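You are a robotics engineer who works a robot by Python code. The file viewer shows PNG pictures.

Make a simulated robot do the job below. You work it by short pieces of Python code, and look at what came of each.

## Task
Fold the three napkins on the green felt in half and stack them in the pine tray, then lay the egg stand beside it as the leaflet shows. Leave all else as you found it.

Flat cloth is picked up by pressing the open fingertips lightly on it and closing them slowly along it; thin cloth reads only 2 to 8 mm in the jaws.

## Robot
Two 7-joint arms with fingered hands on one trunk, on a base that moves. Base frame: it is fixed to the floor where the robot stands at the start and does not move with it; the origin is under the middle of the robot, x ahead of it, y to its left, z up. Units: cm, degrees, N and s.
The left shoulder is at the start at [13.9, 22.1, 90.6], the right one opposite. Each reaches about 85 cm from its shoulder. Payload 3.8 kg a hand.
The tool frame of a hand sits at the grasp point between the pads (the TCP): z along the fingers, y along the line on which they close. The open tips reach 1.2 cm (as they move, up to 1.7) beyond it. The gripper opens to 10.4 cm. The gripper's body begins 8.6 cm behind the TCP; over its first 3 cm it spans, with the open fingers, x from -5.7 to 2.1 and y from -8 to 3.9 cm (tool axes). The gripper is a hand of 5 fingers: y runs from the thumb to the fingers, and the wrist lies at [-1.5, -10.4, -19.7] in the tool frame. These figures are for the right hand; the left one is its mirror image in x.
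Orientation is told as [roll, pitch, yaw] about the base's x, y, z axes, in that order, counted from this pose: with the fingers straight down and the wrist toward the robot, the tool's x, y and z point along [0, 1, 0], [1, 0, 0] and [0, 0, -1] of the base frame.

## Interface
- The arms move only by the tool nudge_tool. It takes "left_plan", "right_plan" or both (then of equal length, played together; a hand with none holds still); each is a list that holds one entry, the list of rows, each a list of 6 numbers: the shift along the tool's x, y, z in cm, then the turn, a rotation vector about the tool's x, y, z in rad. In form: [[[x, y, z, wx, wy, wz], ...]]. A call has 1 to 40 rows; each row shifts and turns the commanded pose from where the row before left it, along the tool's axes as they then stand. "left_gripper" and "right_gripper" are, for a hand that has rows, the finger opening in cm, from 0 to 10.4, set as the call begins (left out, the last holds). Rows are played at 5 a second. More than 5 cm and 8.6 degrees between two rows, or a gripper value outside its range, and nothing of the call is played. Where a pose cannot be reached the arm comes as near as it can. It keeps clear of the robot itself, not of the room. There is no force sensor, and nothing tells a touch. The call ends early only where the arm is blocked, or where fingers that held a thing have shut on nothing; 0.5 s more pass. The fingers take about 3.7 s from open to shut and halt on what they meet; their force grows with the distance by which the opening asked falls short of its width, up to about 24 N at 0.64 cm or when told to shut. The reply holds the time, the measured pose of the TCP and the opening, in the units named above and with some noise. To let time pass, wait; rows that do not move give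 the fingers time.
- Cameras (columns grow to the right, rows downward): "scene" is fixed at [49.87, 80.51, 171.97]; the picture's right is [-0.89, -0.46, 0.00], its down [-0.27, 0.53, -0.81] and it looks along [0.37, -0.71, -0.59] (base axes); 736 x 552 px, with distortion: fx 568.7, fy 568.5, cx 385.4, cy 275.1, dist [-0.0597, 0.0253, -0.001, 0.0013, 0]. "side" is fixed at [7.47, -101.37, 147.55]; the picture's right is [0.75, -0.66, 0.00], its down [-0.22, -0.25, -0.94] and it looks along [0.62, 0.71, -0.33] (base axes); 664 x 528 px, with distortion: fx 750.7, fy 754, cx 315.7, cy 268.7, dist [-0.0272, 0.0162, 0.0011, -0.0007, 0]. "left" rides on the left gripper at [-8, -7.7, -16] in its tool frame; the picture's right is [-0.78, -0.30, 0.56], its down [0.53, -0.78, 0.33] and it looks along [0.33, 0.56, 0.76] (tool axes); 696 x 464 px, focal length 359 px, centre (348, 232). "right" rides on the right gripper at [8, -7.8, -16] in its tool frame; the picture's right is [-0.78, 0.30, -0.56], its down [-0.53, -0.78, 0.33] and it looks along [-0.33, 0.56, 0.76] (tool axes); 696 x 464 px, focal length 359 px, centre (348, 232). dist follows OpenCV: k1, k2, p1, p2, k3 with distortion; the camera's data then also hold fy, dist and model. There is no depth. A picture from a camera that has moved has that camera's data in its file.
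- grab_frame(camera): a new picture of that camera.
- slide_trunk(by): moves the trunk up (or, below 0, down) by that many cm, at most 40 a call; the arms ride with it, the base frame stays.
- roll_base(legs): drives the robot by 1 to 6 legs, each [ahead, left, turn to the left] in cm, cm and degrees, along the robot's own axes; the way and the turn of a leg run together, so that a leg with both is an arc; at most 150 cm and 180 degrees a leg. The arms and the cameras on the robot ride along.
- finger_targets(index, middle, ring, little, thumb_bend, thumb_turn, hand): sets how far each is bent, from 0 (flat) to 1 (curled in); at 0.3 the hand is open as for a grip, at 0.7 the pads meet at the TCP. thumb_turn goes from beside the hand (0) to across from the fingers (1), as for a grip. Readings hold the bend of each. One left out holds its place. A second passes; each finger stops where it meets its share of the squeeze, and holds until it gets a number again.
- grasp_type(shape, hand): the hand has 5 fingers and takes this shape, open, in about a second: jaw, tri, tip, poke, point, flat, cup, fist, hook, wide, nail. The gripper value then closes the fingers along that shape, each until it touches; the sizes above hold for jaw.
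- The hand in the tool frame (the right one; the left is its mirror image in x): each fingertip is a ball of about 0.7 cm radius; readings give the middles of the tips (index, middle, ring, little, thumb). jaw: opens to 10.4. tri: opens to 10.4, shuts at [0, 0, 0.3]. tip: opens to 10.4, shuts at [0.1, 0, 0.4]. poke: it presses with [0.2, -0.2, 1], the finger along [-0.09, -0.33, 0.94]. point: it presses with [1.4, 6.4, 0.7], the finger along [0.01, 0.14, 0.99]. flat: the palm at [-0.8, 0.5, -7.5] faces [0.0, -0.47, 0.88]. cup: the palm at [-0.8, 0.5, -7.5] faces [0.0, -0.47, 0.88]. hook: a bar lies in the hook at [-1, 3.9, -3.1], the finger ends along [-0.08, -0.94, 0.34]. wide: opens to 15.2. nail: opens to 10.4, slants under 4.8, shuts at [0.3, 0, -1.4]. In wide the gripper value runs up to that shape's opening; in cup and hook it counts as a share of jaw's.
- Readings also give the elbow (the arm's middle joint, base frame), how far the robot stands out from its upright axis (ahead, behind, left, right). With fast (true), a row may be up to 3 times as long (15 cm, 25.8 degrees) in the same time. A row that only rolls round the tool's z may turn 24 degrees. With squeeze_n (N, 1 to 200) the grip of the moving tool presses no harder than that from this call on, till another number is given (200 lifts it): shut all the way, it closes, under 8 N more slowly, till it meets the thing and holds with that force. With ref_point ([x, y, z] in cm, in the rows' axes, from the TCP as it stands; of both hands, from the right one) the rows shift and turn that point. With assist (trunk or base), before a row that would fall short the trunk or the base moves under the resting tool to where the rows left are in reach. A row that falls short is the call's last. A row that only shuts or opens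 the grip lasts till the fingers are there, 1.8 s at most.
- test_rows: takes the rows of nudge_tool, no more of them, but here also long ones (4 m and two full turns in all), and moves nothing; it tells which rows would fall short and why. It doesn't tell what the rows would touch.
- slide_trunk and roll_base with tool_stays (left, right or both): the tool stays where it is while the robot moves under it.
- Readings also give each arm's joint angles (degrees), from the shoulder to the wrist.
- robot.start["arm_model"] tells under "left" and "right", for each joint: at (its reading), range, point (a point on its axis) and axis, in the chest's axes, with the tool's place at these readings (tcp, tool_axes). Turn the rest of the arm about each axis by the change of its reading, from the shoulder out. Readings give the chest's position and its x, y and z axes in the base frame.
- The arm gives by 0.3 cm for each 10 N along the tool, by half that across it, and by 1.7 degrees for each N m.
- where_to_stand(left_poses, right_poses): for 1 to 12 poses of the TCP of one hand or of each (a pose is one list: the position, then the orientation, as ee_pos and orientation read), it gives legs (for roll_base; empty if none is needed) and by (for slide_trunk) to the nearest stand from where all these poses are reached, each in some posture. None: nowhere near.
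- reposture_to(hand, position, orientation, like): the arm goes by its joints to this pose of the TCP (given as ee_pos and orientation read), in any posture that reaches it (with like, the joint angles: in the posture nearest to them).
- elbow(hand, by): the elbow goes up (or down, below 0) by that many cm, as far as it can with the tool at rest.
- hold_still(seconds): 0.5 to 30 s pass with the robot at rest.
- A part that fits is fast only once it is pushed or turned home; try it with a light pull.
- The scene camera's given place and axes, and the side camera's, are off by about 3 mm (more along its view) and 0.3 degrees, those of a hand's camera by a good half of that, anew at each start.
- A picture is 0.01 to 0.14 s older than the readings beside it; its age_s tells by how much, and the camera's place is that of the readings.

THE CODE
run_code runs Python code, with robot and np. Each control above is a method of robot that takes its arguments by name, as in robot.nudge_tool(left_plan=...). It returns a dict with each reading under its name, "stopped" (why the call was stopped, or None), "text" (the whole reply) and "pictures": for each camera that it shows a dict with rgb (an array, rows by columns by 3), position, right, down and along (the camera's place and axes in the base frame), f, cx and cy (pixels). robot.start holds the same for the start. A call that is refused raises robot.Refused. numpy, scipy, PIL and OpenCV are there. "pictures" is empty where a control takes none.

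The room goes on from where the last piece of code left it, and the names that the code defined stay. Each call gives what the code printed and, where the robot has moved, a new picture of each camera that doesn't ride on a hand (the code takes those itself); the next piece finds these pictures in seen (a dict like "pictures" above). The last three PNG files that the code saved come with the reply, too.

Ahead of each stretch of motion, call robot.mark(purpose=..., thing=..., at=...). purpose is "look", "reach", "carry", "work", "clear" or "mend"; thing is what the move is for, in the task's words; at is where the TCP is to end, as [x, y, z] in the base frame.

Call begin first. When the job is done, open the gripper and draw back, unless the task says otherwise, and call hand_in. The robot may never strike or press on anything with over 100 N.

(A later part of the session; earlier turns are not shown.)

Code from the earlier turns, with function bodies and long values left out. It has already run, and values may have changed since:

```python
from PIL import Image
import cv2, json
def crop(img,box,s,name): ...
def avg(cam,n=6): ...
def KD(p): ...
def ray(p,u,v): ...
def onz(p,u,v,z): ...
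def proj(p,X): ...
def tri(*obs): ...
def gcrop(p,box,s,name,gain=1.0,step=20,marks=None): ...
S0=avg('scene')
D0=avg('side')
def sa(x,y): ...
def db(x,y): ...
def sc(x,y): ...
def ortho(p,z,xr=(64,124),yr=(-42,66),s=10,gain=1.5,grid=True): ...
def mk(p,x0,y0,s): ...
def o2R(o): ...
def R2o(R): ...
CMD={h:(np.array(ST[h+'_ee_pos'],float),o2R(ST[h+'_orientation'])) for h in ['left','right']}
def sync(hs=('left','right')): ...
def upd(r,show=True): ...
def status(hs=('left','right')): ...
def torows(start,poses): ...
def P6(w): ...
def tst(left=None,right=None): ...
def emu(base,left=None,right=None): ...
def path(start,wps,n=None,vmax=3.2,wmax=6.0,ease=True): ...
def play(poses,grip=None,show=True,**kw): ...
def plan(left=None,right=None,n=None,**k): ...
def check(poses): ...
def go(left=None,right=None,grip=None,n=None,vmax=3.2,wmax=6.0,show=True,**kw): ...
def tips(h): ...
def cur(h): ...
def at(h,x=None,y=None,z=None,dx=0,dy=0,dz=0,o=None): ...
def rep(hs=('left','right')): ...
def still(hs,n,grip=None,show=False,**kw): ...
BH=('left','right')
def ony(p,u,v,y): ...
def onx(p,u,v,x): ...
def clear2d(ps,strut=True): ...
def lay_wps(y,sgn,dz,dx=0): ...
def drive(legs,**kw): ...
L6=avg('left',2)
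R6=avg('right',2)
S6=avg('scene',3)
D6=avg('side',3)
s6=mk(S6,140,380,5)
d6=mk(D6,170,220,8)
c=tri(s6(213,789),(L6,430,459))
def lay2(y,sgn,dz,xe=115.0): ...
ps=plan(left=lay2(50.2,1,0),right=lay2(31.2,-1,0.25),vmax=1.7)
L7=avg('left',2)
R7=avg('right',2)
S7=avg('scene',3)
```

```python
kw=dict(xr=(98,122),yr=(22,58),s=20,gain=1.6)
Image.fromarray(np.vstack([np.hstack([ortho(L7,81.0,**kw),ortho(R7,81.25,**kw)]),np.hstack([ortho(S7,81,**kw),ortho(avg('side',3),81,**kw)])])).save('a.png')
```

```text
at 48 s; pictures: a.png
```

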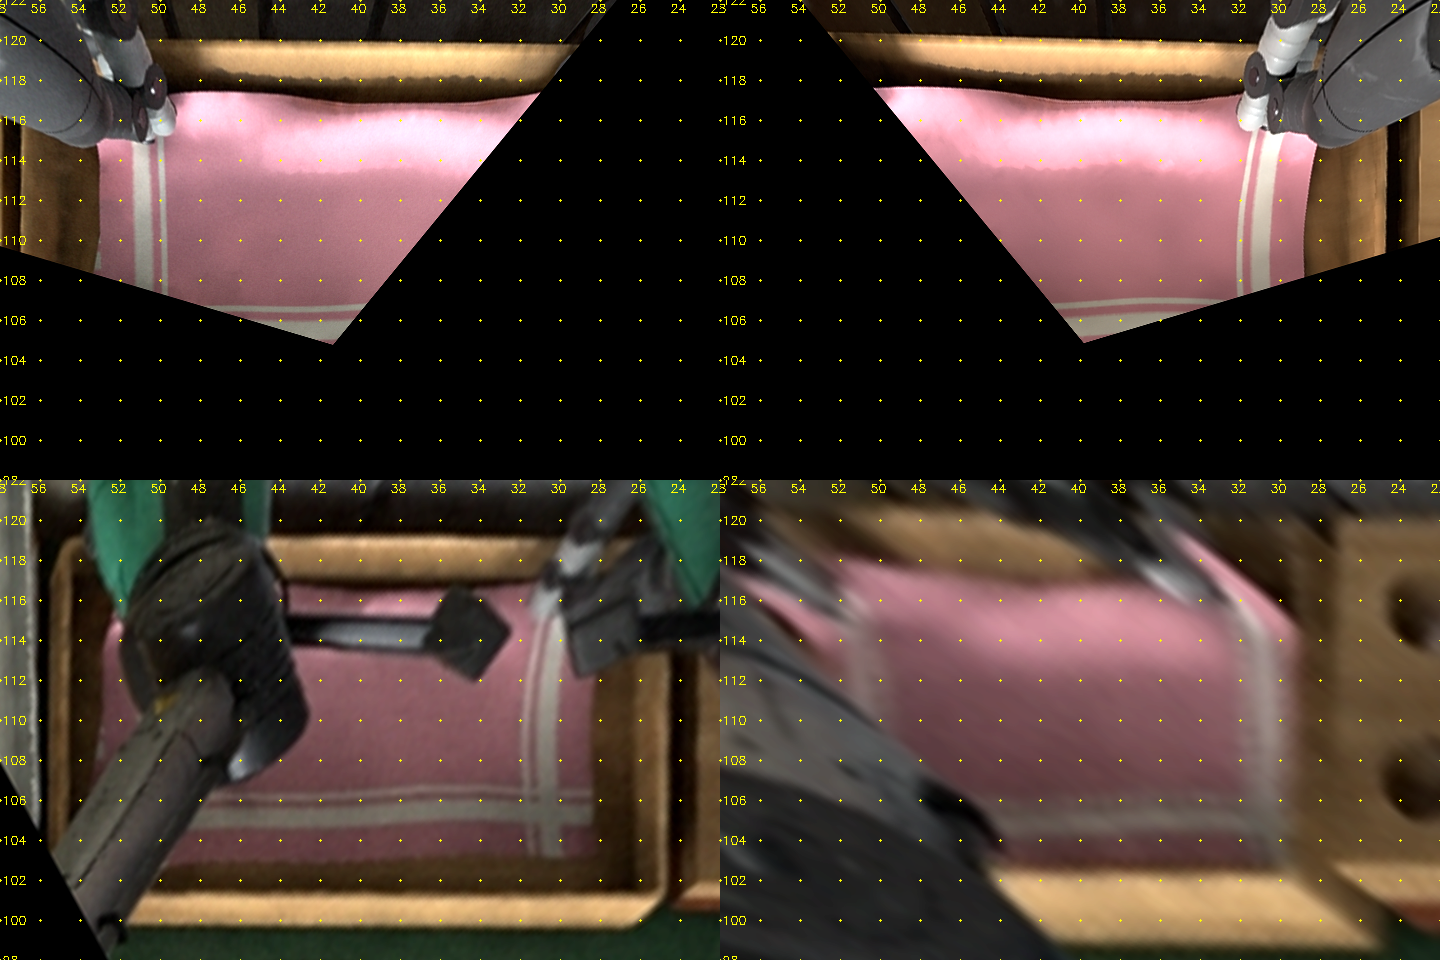

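```python
robot.mark(purpose='clear',thing='pink napkin',at=[114.6,50.2,83.3])
go(left=[at('left',dx=-0.3,dz=0.1)],right=[at('right',dx=-0.3,dz=0.1)],n=5,grip=2.0,show=False);rep()
L7=avg('left',2);R7=avg('right',2)
Image.fromarray(np.vstack([L7['rgb'],R7['rgb']])).save('a.png')
```

```text
l cmdz 83.10 err [ 0.03  0.01 -0.04] oerr [-0.1 -0.2  0. ] w 1.86 [-0.91  1.72  0.38  0.84  1.85  0.47  0.   -1.8   0.23]
r cmdz 83.35 err [0.04 0.09 0.06] oerr [-0.2 -0.   0.2] w 2.01 [ 0.89  1.66  0.43 -0.88  1.69  0.37  0.02 -1.8   0.31]
at 51 s; pictures: scene, side, a.png
```

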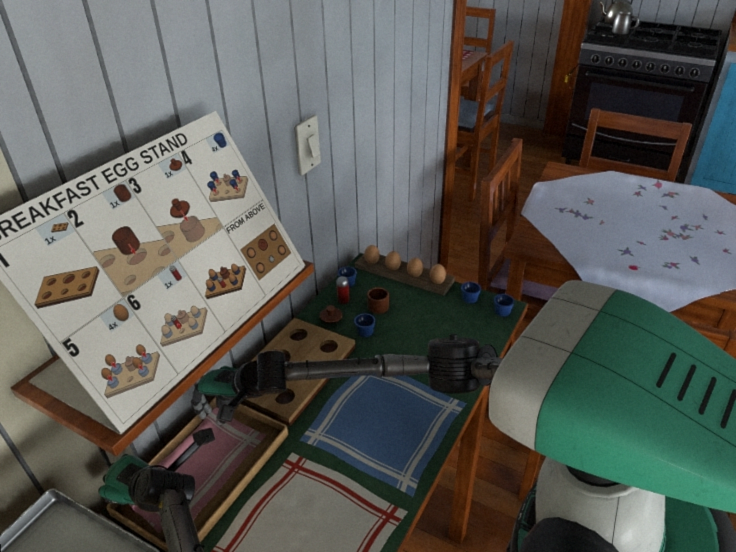

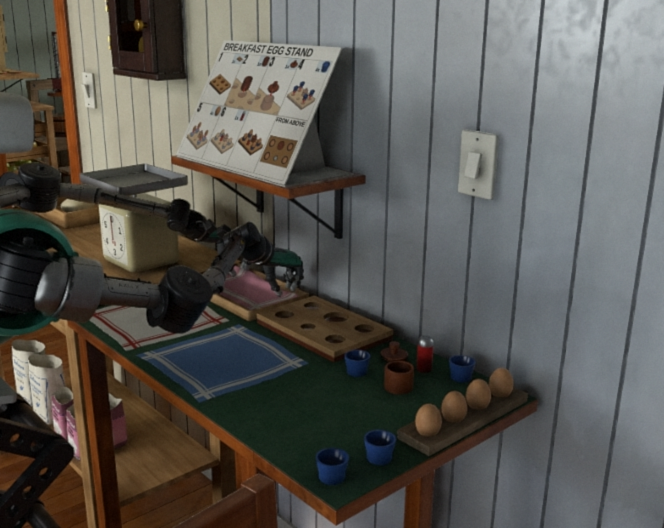

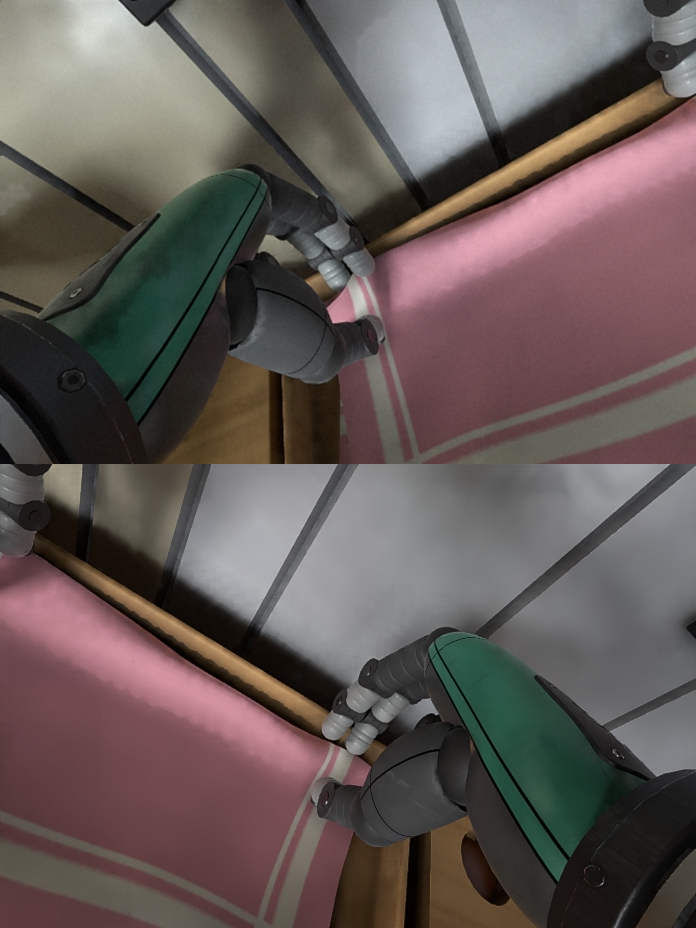

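```python
S7b=avg('scene',4);D7=avg('side',4)
def zoom(p,box,s,g=1.4): 
    x0,y0,x1,y1=box; return cv2.resize(np.clip(p['rgb'][y0:y1,x0:x1]*float(g),0,255).astype(np.uint8),None,fx=s,fy=s,interpolation=cv2.INTER_CUBIC)
Image.fromarray(np.hstack([zoom(L7,(290,210,440,370),4),zoom(R7,(256,210,406,370),4)])).save('a.png')
Image.fromarray(np.hstack([zoom(S7b,(170,385,250,455),8,2),zoom(D7,(225,245,305,315),8,2)])).save('b.png')
kw=dict(xr=(98,122),yr=(22,58),s=20,gain=1.6)
Image.fromarray(np.hstack([ortho(S7,81,**kw),ortho(S7b,81,**kw)])).save('c.png')
```

```text
at 51 s; pictures: a.png, b.png, c.png
```

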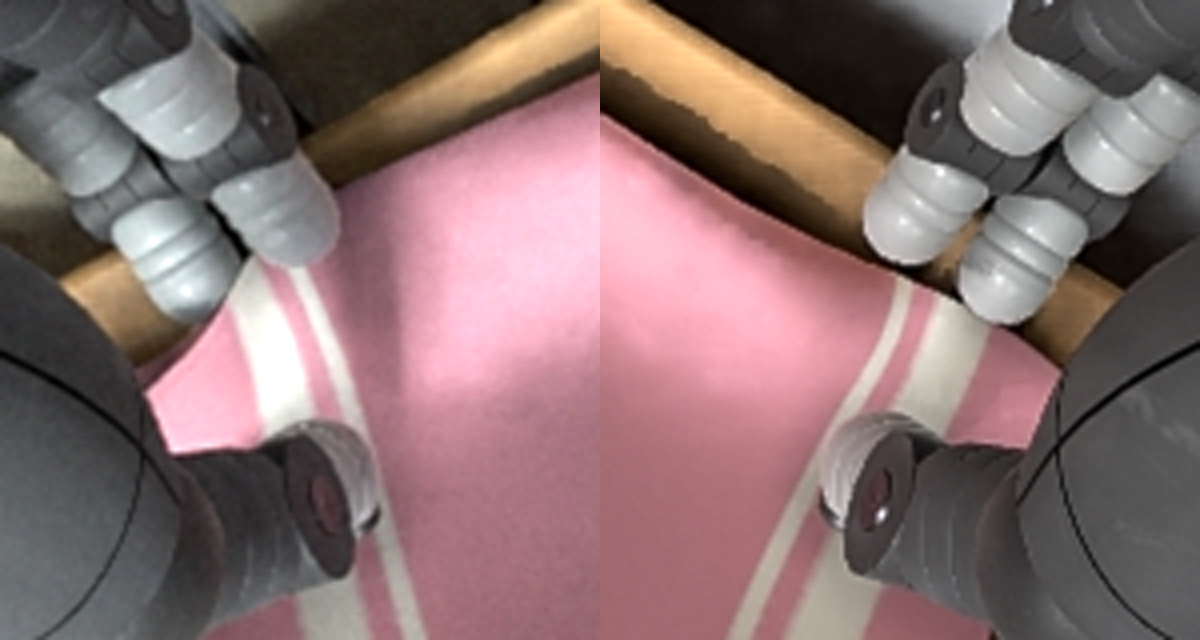

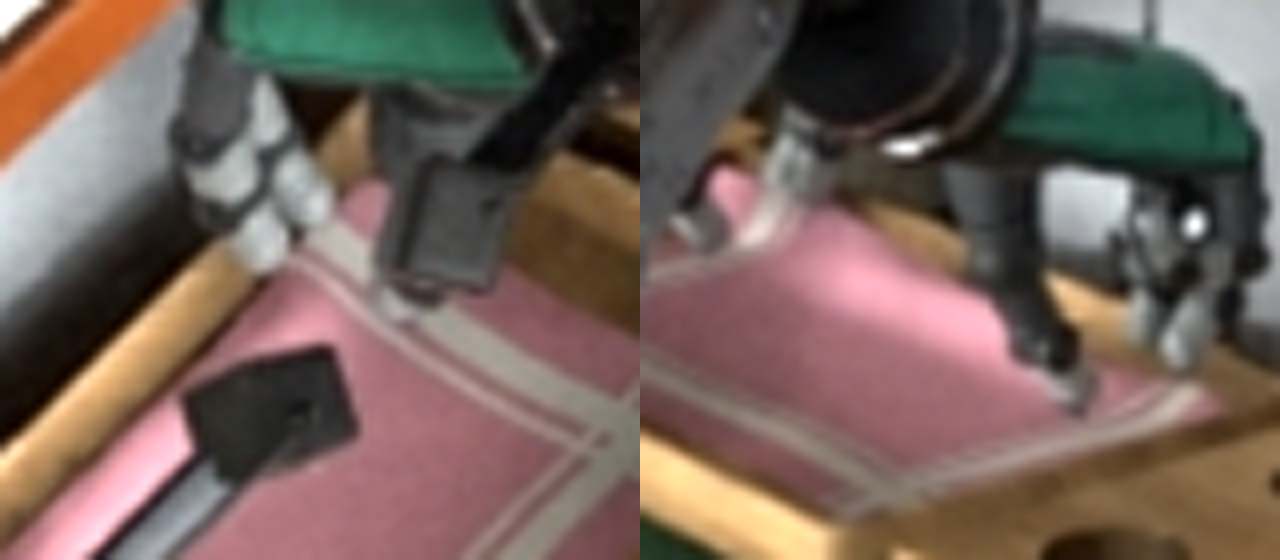

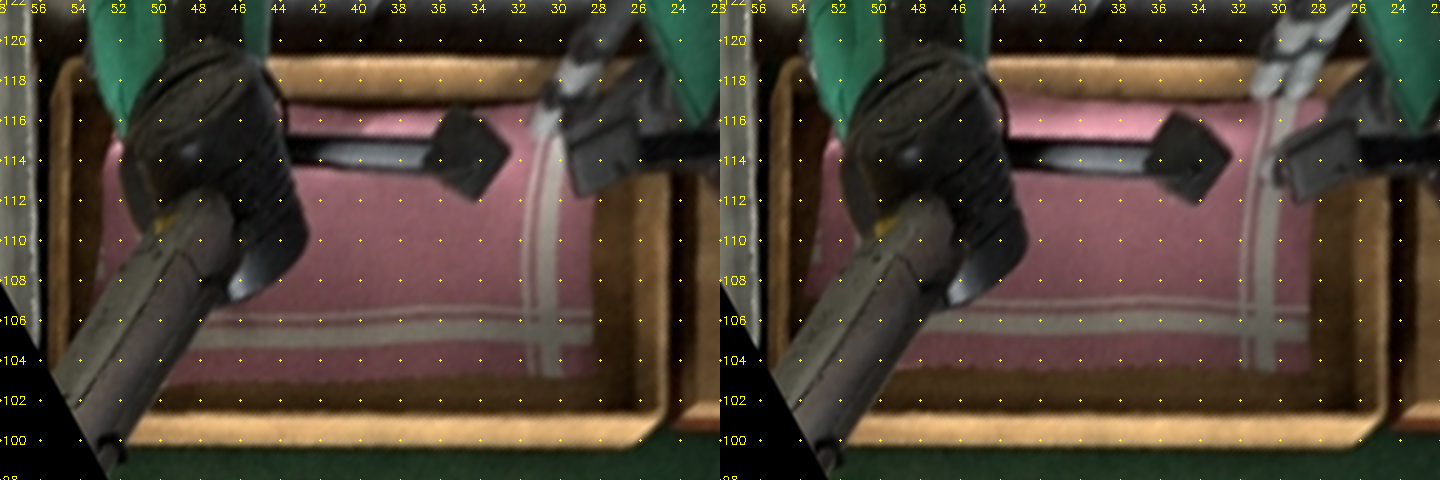

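```python
go(left=[at('left',dx=-1.2,dz=1.8)],right=[at('right',dx=-1.2,dz=1.8)],n=6,grip=4.5,show=False);rep()
L7=avg('left',2);R7=avg('right',2)
Image.fromarray(np.vstack([L7['rgb'],R7['rgb']])).save('a.png')
```

```text
l cmdz 84.90 err [0.04 0.06 0.02] oerr [-0.2 -0.2  0. ] w 4.18 [-0.94  2.9   0.39  0.92  2.92  0.46 -0.02 -3.06  0.29]
r cmdz 85.15 err [0.11 0.09 0.08] oerr [-0.3 -0.1  0.2] w 4.33 [ 1.03  2.87  0.42 -0.89  3.05  0.32 -0.03 -3.06  0.24]
at 52 s; pictures: scene, side, a.png
```

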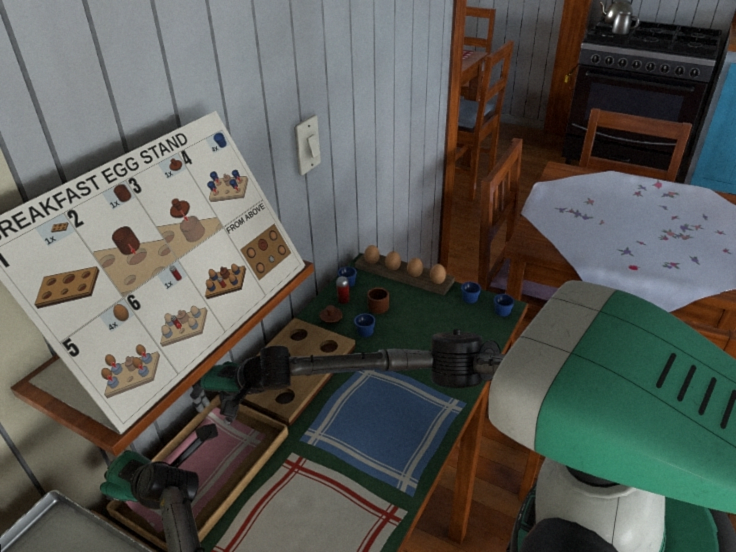

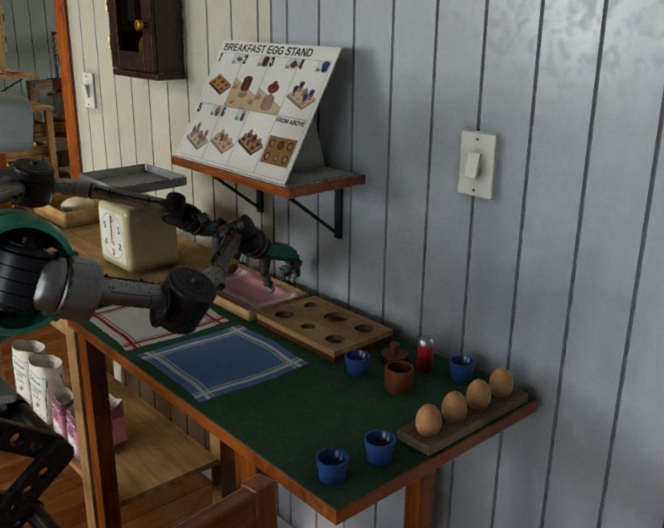

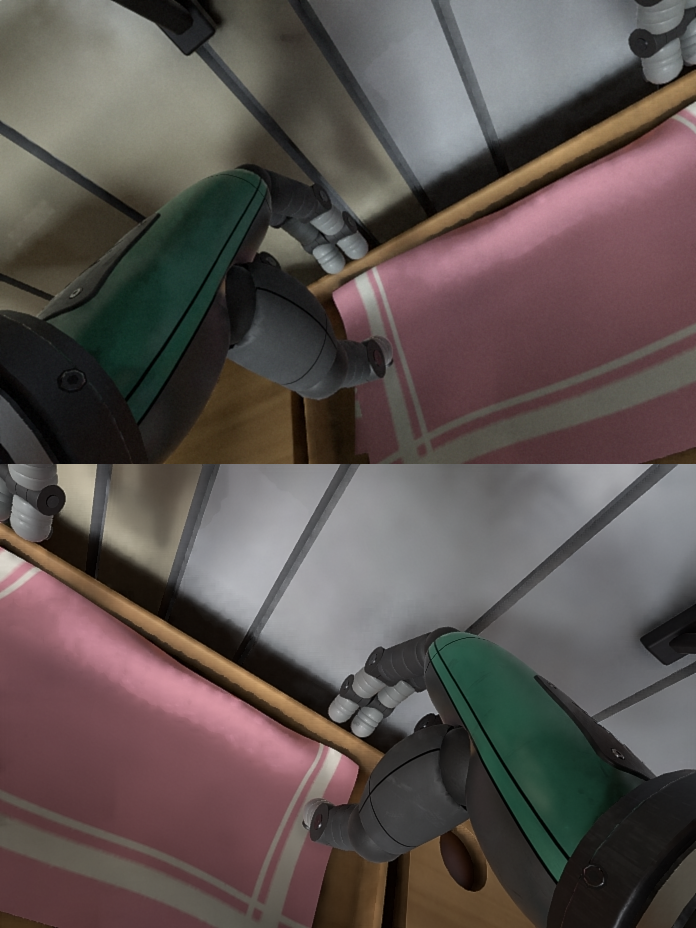

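```python
robot.mark(purpose='reach',thing='white napkin',at=[83.9,51.6,81.3])
ps=plan(left=[[108,50.4,87,-6,-20,0],[97,51,88,-6,-12,-0.7],[86,51.6,86.5,-6,0,-1.5],[83.9,51.6,84,-6,0,-1.5]],
        right=[[108,31.4,87.2,6,-20,0],[97,32,88.2,6,-12,-0.7],[85.6,32.6,86.7,6,0,-1.5],[83.4,32.6,84.2,6,0,-1.5]])
print(len(ps['left']),clear2d(ps['left']),check(ps))
play(ps)
L8=avg('left',3);R8=avg('right',3);S8=avg('scene',4);D8=avg('side',4)
kw=dict(xr=(68,102),yr=(24,60),s=20,gain=1.2)
Image.fromarray(np.vstack([np.hstack([ortho(L8,80.35,**kw),ortho(R8,80.65,**kw)]),np.hstack([ortho(S0,80.3,**kw),ortho(D0,80.3,**kw)])])).save('a.png')
gcrop(S8,(100,380,310,552),5,'b.png',1.6)
gcrop(D8,(200,250,320,330),8,'c.png',1.6,step=10)
```

```text
15 (np.float64(4.311480491340049), 'wall', 0) True
t 55.7 stopped None base [38.25, 33.56, -0.1]
  left [83.9  51.67 83.96] [-6.1 -0.1 -1.5] w 4.22 err [ 0.    0.07 -0.04] elbow [ 55.9  82.8 109.1]
  right [83.44 32.75 84.27] [ 6.  -0.2 -1.6] w 4.33 err [0.04 0.15 0.07] elbow [66.59 -0.39 91.39]
at 56 s; pictures: scene, side, a.png, b.png, c.png
```

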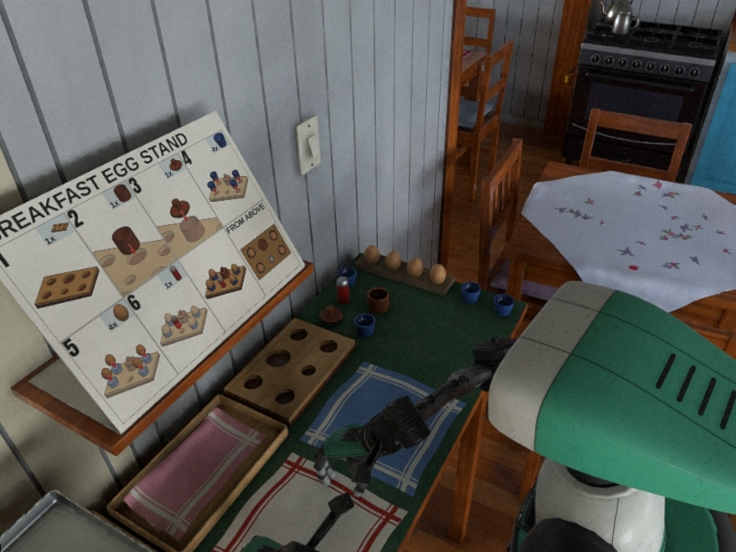

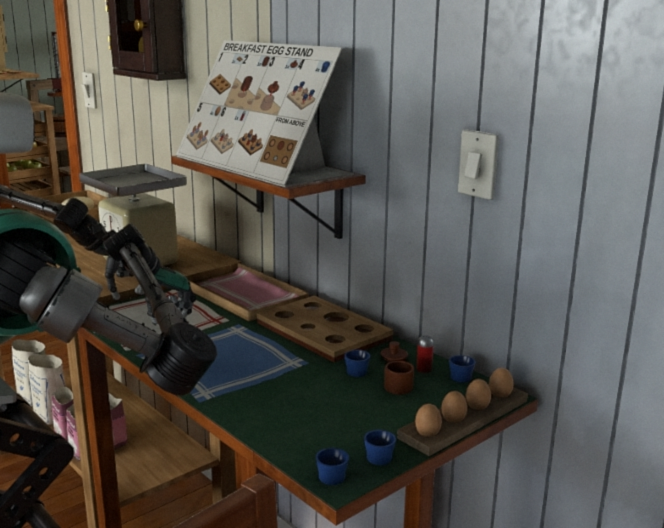

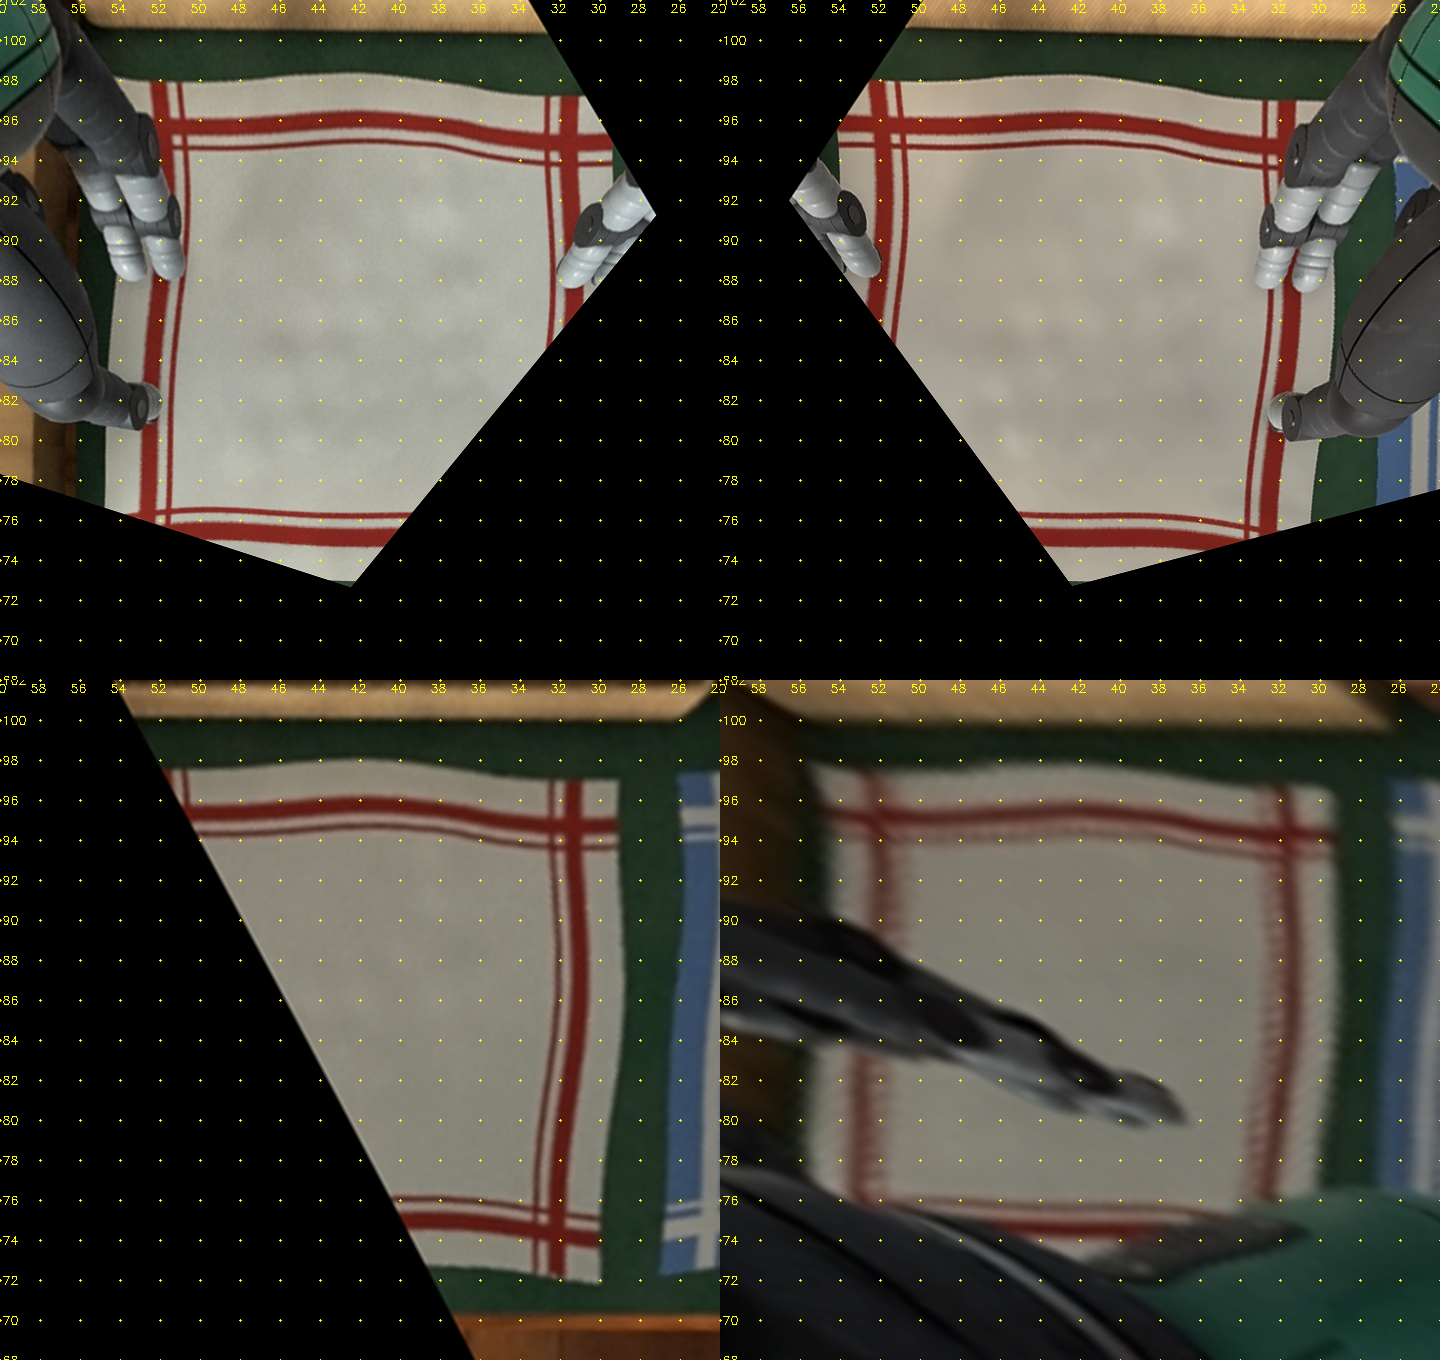

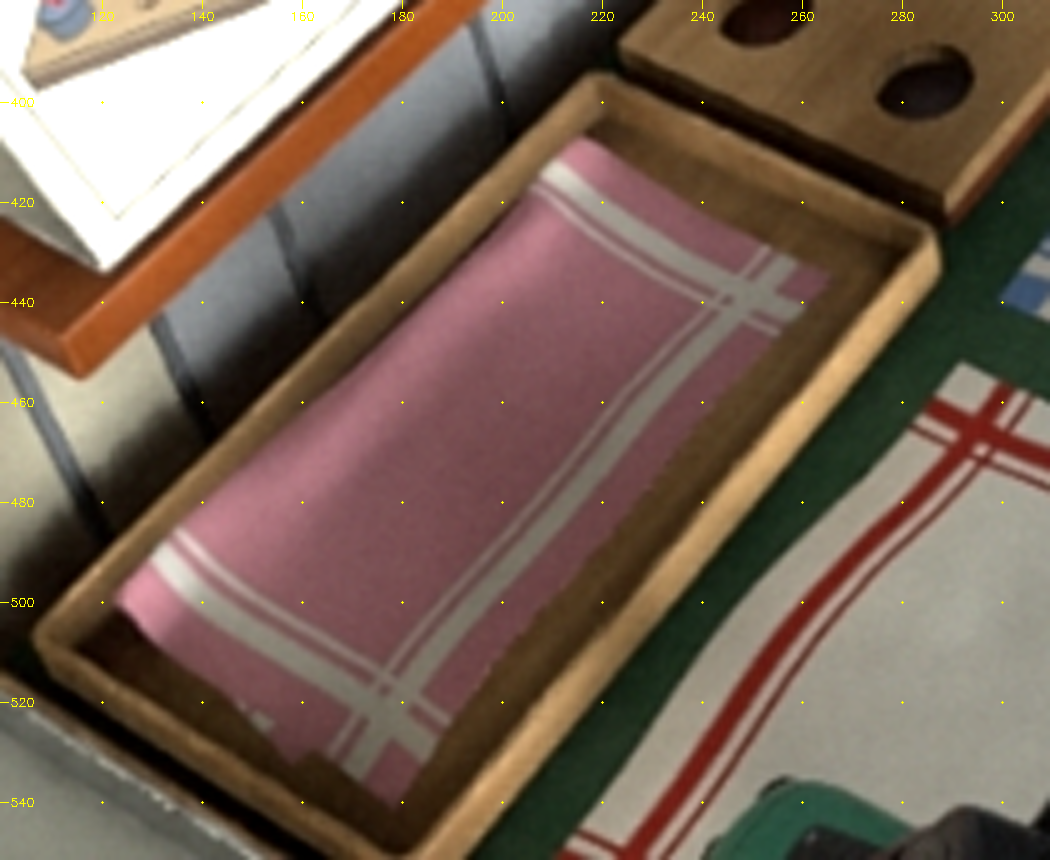

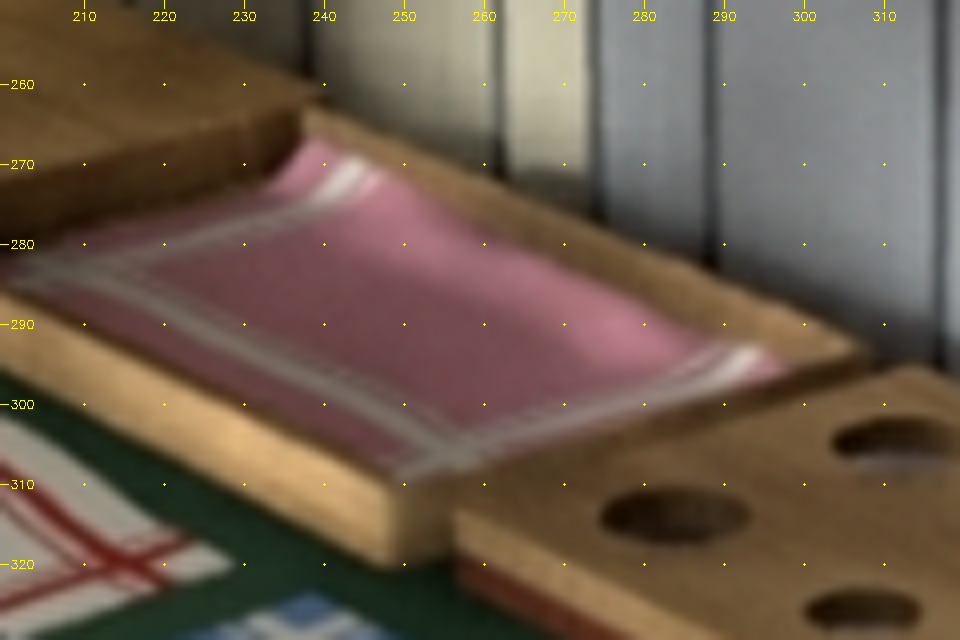

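```python
s8=mk(S8,100,380,5); d8=mk(D8,200,250,8)
a=onz(*s8(395,810),80.9); b=onz(*s8(293,766),80.8); print(a,b,np.linalg.norm(a-b))
print('crease left',tri(s8(116,602),d8(310,142)),'crease stripe L',tri(s8(160,552),d8(352,160)),'stripe R',tri(s8(550,167),d8(748,347)))
print('cross R',tri(s8(742,296),d8(445,455)),'cross L',tri(s8(385,712),d8(70,272)))
Image.fromarray(ortho(S8,81,xr=(98,122),yr=(22,58),s=35,gain=2)).save('a.png')
```

```text
[103.05  53.34  80.9 ] [107.29  53.8   80.8 ] 4.263552071432237
crease left (array([116.15,  52.82,  82.41]), [0.1, 0.1]) crease stripe L (array([116.3 ,  50.64,  82.35]), [0.14, 0.14]) stripe R (array([116.18,  30.16,  81.8 ]), [0.17, 0.17])
cross R (array([105.59,  31.19,  80.93]), [0.35, 0.35]) cross L (array([105.52,  50.99,  81.05]), [0.23, 0.23])
at 56 s; pictures: a.png
```

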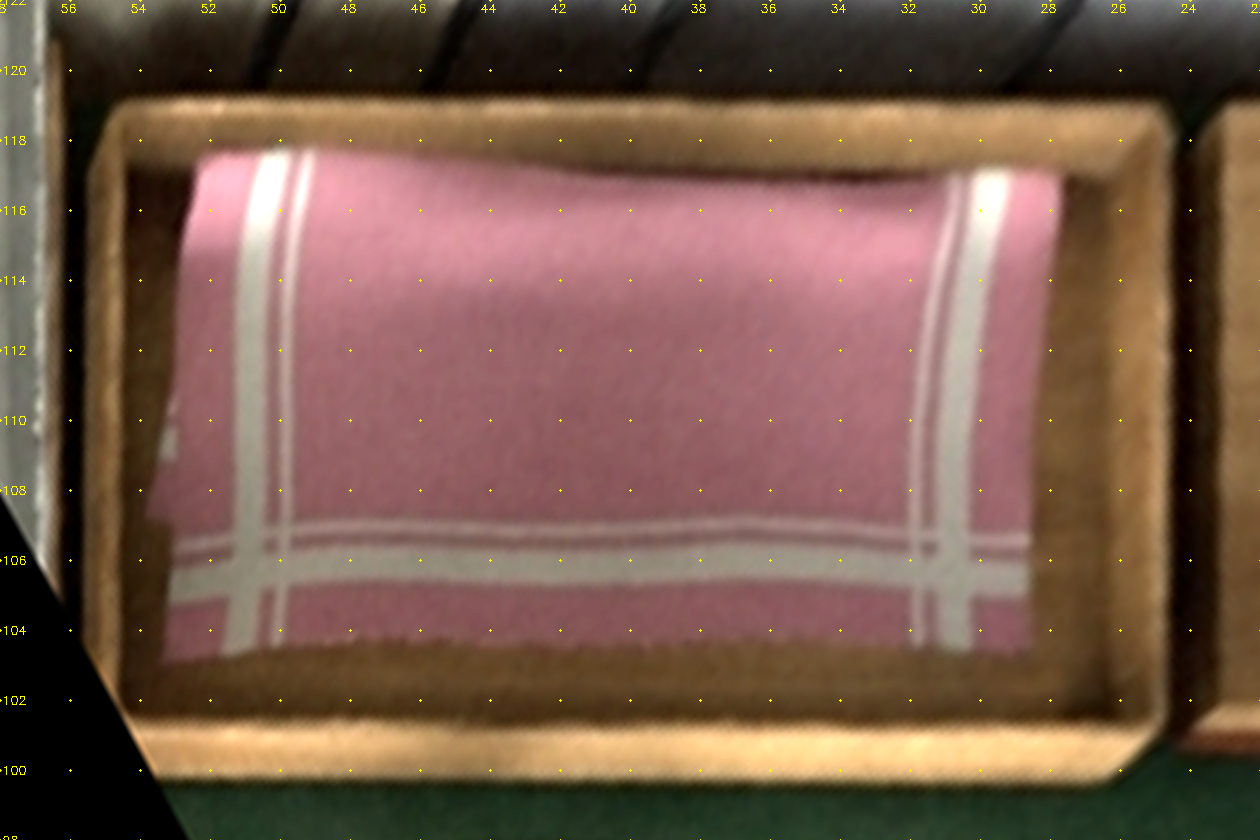

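```python
kw=dict(xr=(102,122),yr=(24,58),s=20,gain=1.6)
Image.fromarray(np.vstack([np.hstack([ortho(L7,82.85,**kw),ortho(R7,83.1,**kw)]),np.hstack([ortho(L7,81.1,**kw),ortho(R7,81.35,**kw)])])).save('a.png')
```

```text
at 56 s; pictures: a.png
```

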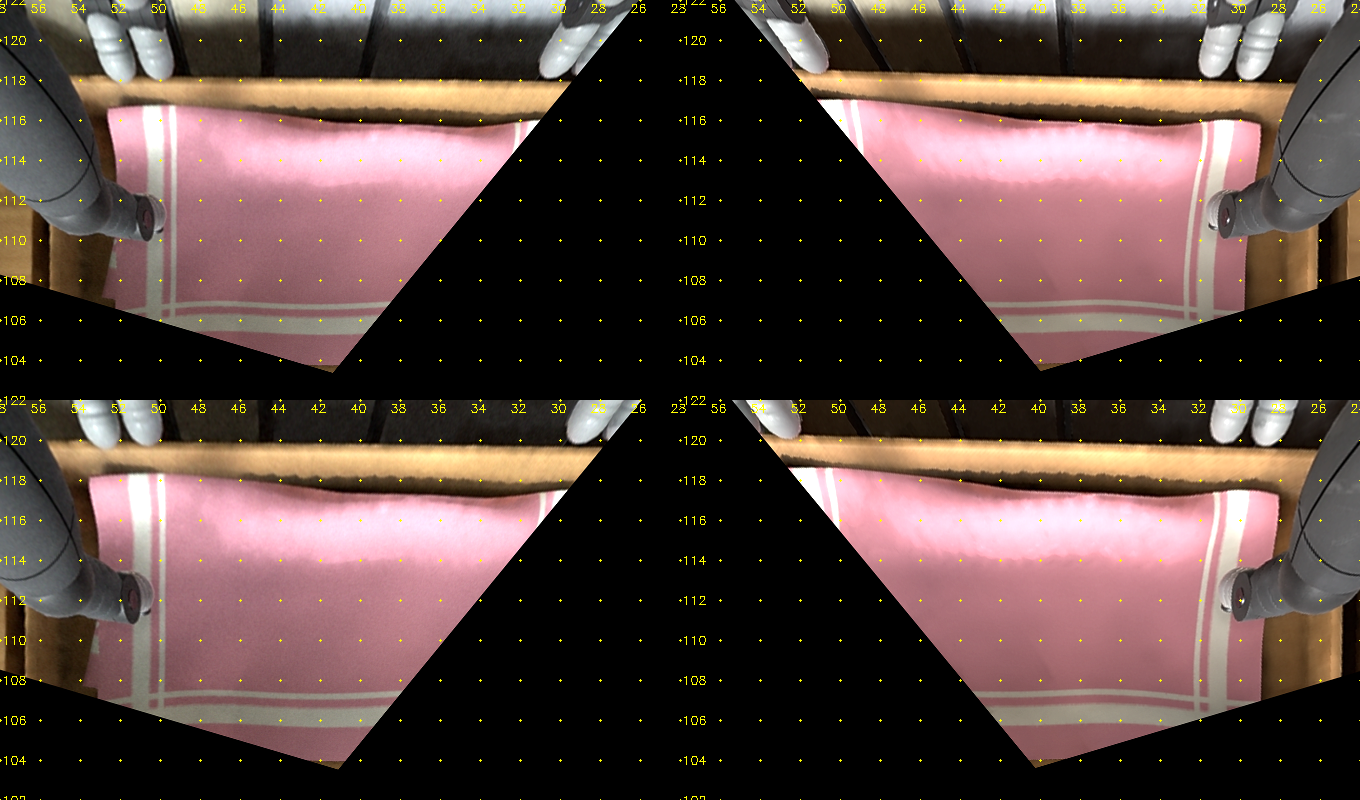

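```python
robot.mark(purpose='mend',thing='pink napkin (fold it evenly)',at=[114.2,50.2,82.1])
ps=plan(left=[[95,50.8,87.5,-6,-10,0],[107,50.2,86.5,-6,-14,0],[113.2,50.2,84.6,-6,-7,0],[114.15,50.2,82.9,-6,-4,0]],
        right=[[95,31.8,87.7,6,-10,0],[107,31.3,86.7,6,-14,0],[113,31.3,84.85,6,-7,0],[113.9,31.3,83.15,6,-4,0]],vmax=2.8)
print(len(ps['left']),clear2d(ps['left']),check(ps))
play(ps,grip=2.1);rep()
L9=avg('left',2);R9=avg('right',2);D9=avg('side',3)
Image.fromarray(np.vstack([L9['rgb'],R9['rgb']])).save('a.png')
Image.fromarray(zoom(D9,(225,245,315,315),10,2)).save('b.png')
print(tips('left')[[0,1,4]],tips('right')[[0,1,4]])
```

```text
17 (np.float64(1.837012394807175), 'wall', 16) True
t 59.6 stopped None base [38.25, 33.56, -0.1]
  left [114.15  50.25  82.79] [-6. -4.  0.] w 1.94 err [-0.    0.05 -0.11] elbow [ 72.51  66.29 107.8 ]
  right [113.9   31.44  83.21] [ 6.  -4.1 -0.1] w 2.05 err [0.   0.14 0.06] elbow [73.39 11.8  99.8 ]
l cmdz 82.90 err [-0.    0.05 -0.11] oerr [0. 0. 0.] w 1.94 [-0.89  1.74  0.38  0.9   1.78  0.32 -0.02 -1.75  0.37]
r cmdz 83.15 err [0.   0.14 0.06] oerr [-0.  -0.1 -0.1] w 2.05 [ 0.96  1.77  0.39 -0.88  1.85  0.36  0.06 -1.76  0.29]
[[115.91  49.33  82.63]
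 [115.95  51.11  82.5 ]
 [112.43  50.19  82.3 ]] [[115.69  32.43  83.05]
 [115.78  30.6   82.89]
 [112.16  31.53  82.8 ]]
at 60 s; pictures: scene, side, a.png, b.png
```

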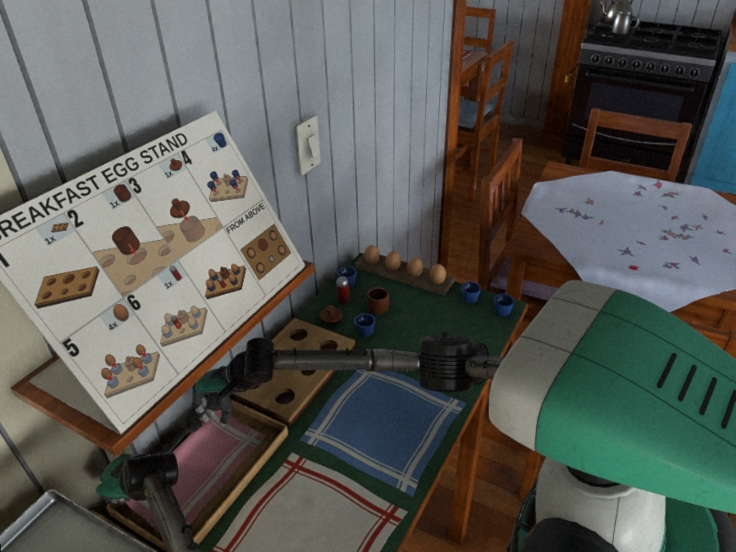

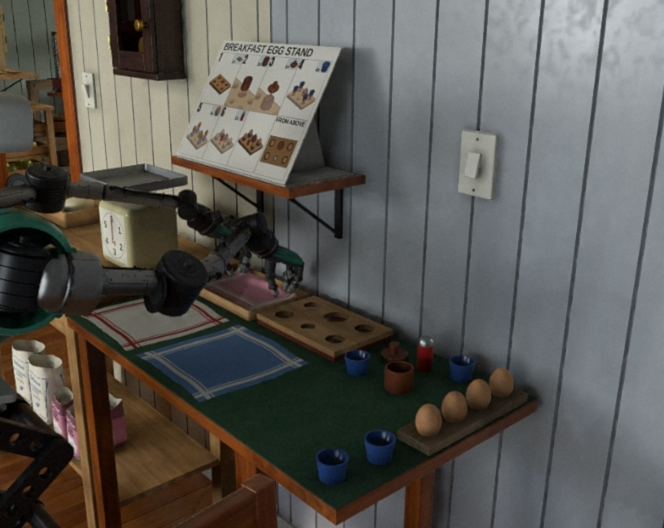

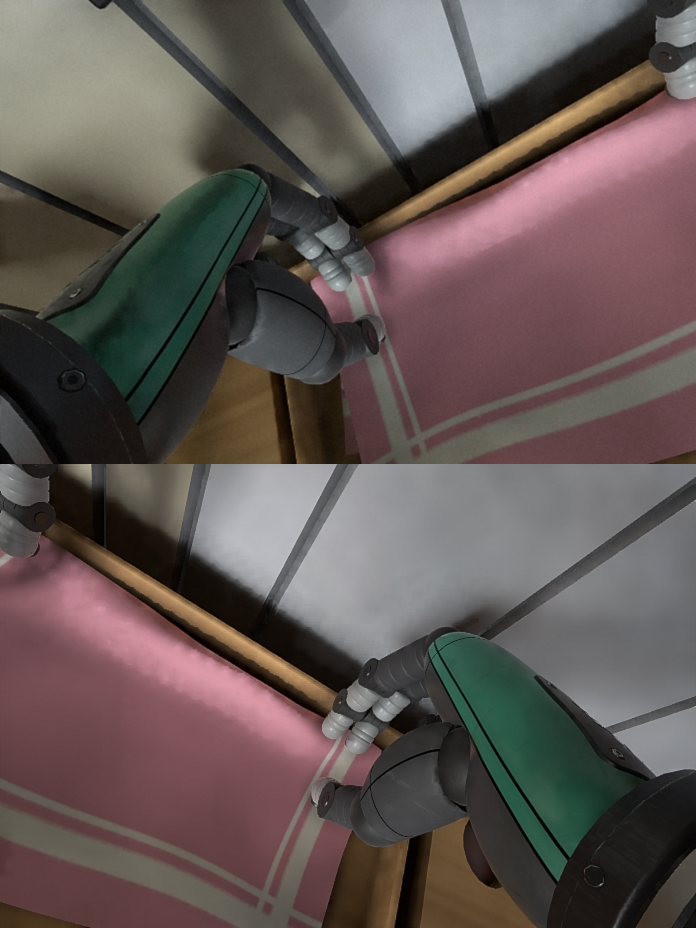

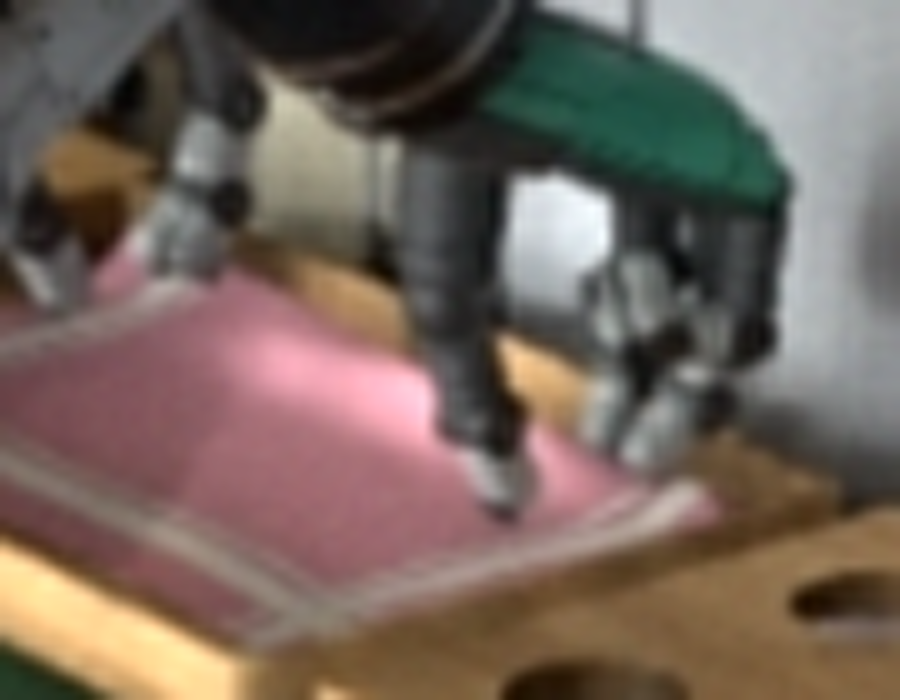

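```python
go(left=[[113.95,50.2,82.15,-6,-2,0]],right=[[113.8,31.3,82.35,6,-2,0]],n=4,show=False);rep()
go(left=[at('left',dz=-0.3)],right=[at('right',dz=-0.3)],n=2,show=False);rep()
L9=avg('left',2);R9=avg('right',2)
Image.fromarray(np.vstack([L9['rgb'],R9['rgb']])).save('a.png')
```

```text
l cmdz 82.15 err [ 0.05  0.05 -0.02] oerr [ 0.  -0.2  0. ] w 2.01 [-0.89  1.74  0.38  0.88  1.78  0.38 -0.02 -1.75  0.37]
r cmdz 82.35 err [0.   0.09 0.05] oerr [-0.1 -0.3  0. ] w 2.01 [ 0.96  1.77  0.39 -0.88  1.85  0.36  0.01 -1.9   0.31]
l cmdz 81.85 err [-0.01  0.07  0.15] oerr [ 0.  -0.3  0.1] w 2.05 [-0.89  1.74  0.38  0.88  1.78  0.38 -0.02 -1.75  0.37]
r cmdz 82.05 err [-0.02  0.05  0.22] oerr [-0.1 -0.3  0. ] w 2.13 [ 0.96  1.77  0.39 -0.77  1.79  0.45 -0.08 -1.77  0.32]
at 63 s; pictures: scene, side, a.png
```

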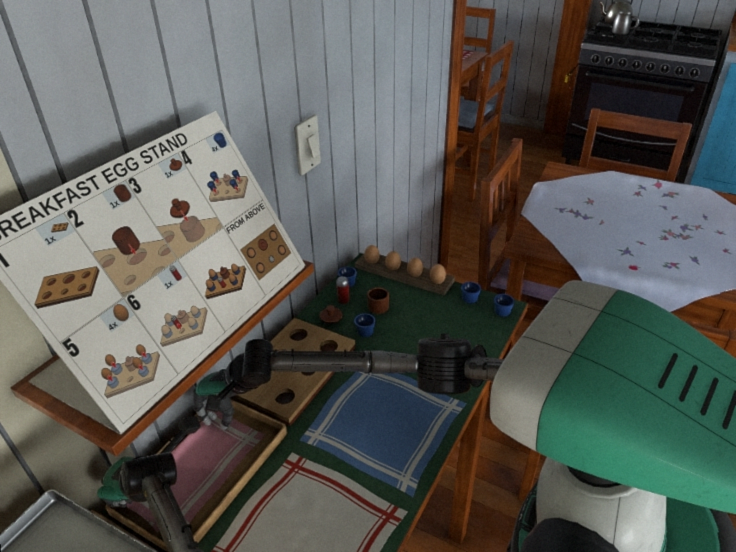

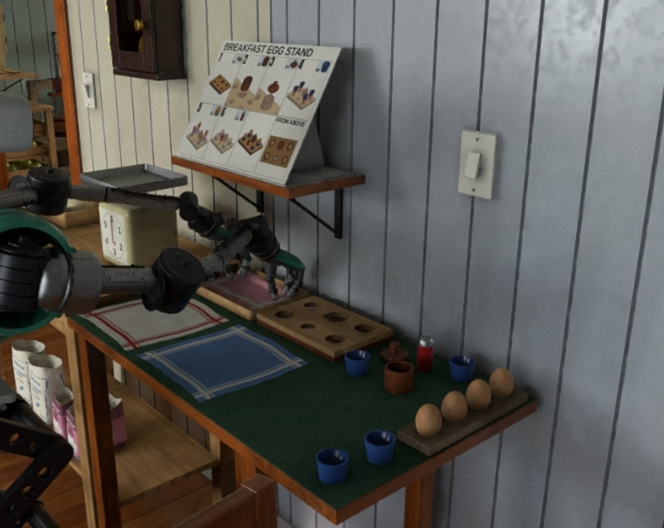

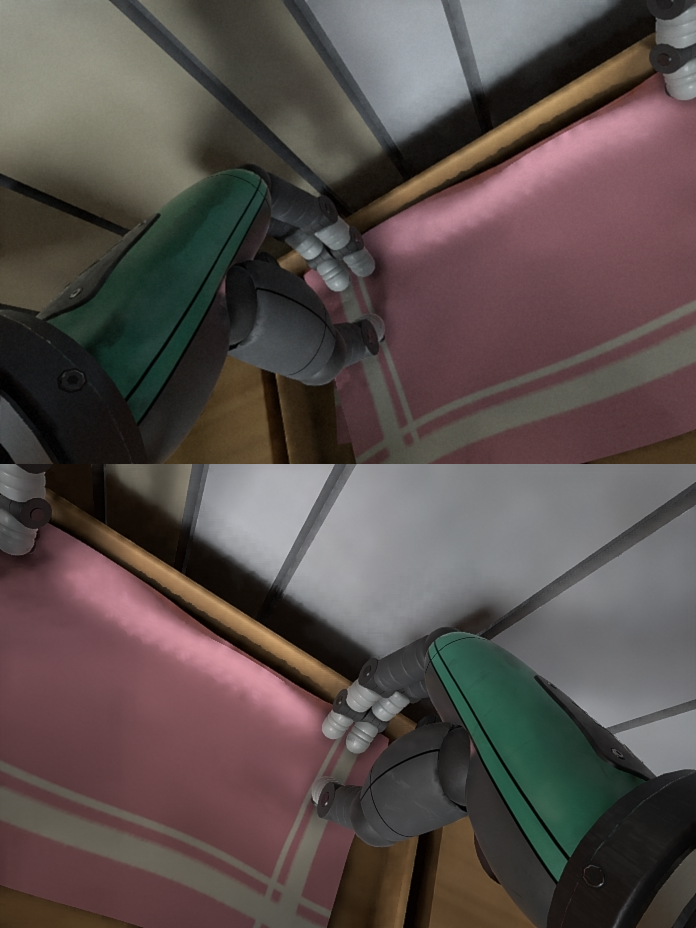

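```python
def seq(h,offs):
    p,R=CMD[h]; return [(p+np.array(o,float),R) for o in offs]
offs=[(-0.3,0,-0.12),(-0.6,0,-0.15),(-0.85,0,-0.15),(-0.9,0,-0.15)]+[(-0.9,0,-0.15)]*3
play({h:seq(h,offs) for h in BH},grip=0,show=False);rep()
L9=avg('left',2);R9=avg('right',2);S9=avg('scene',3)
Image.fromarray(np.vstack([L9['rgb'],R9['rgb']])).save('a.png')
gcrop(S9,(100,380,310,552),5,'b.png',1.8)
```

```text
l cmdz 81.70 err [ 0.   -0.05  0.27] oerr [-0.1 -0.4  0. ] w 0.0 [-0.72 -0.17  0.23  0.94 -0.06  0.25 -0.01 -0.63  0.25]
r cmdz 81.90 err [0.01 0.17 0.43] oerr [-0.  -0.5  0.1] w 0.0 [ 0.76  0.13  0.39 -0.86  0.28  0.4  -0.1  -0.75  0.45]
at 65 s; pictures: scene, side, a.png, b.png
```

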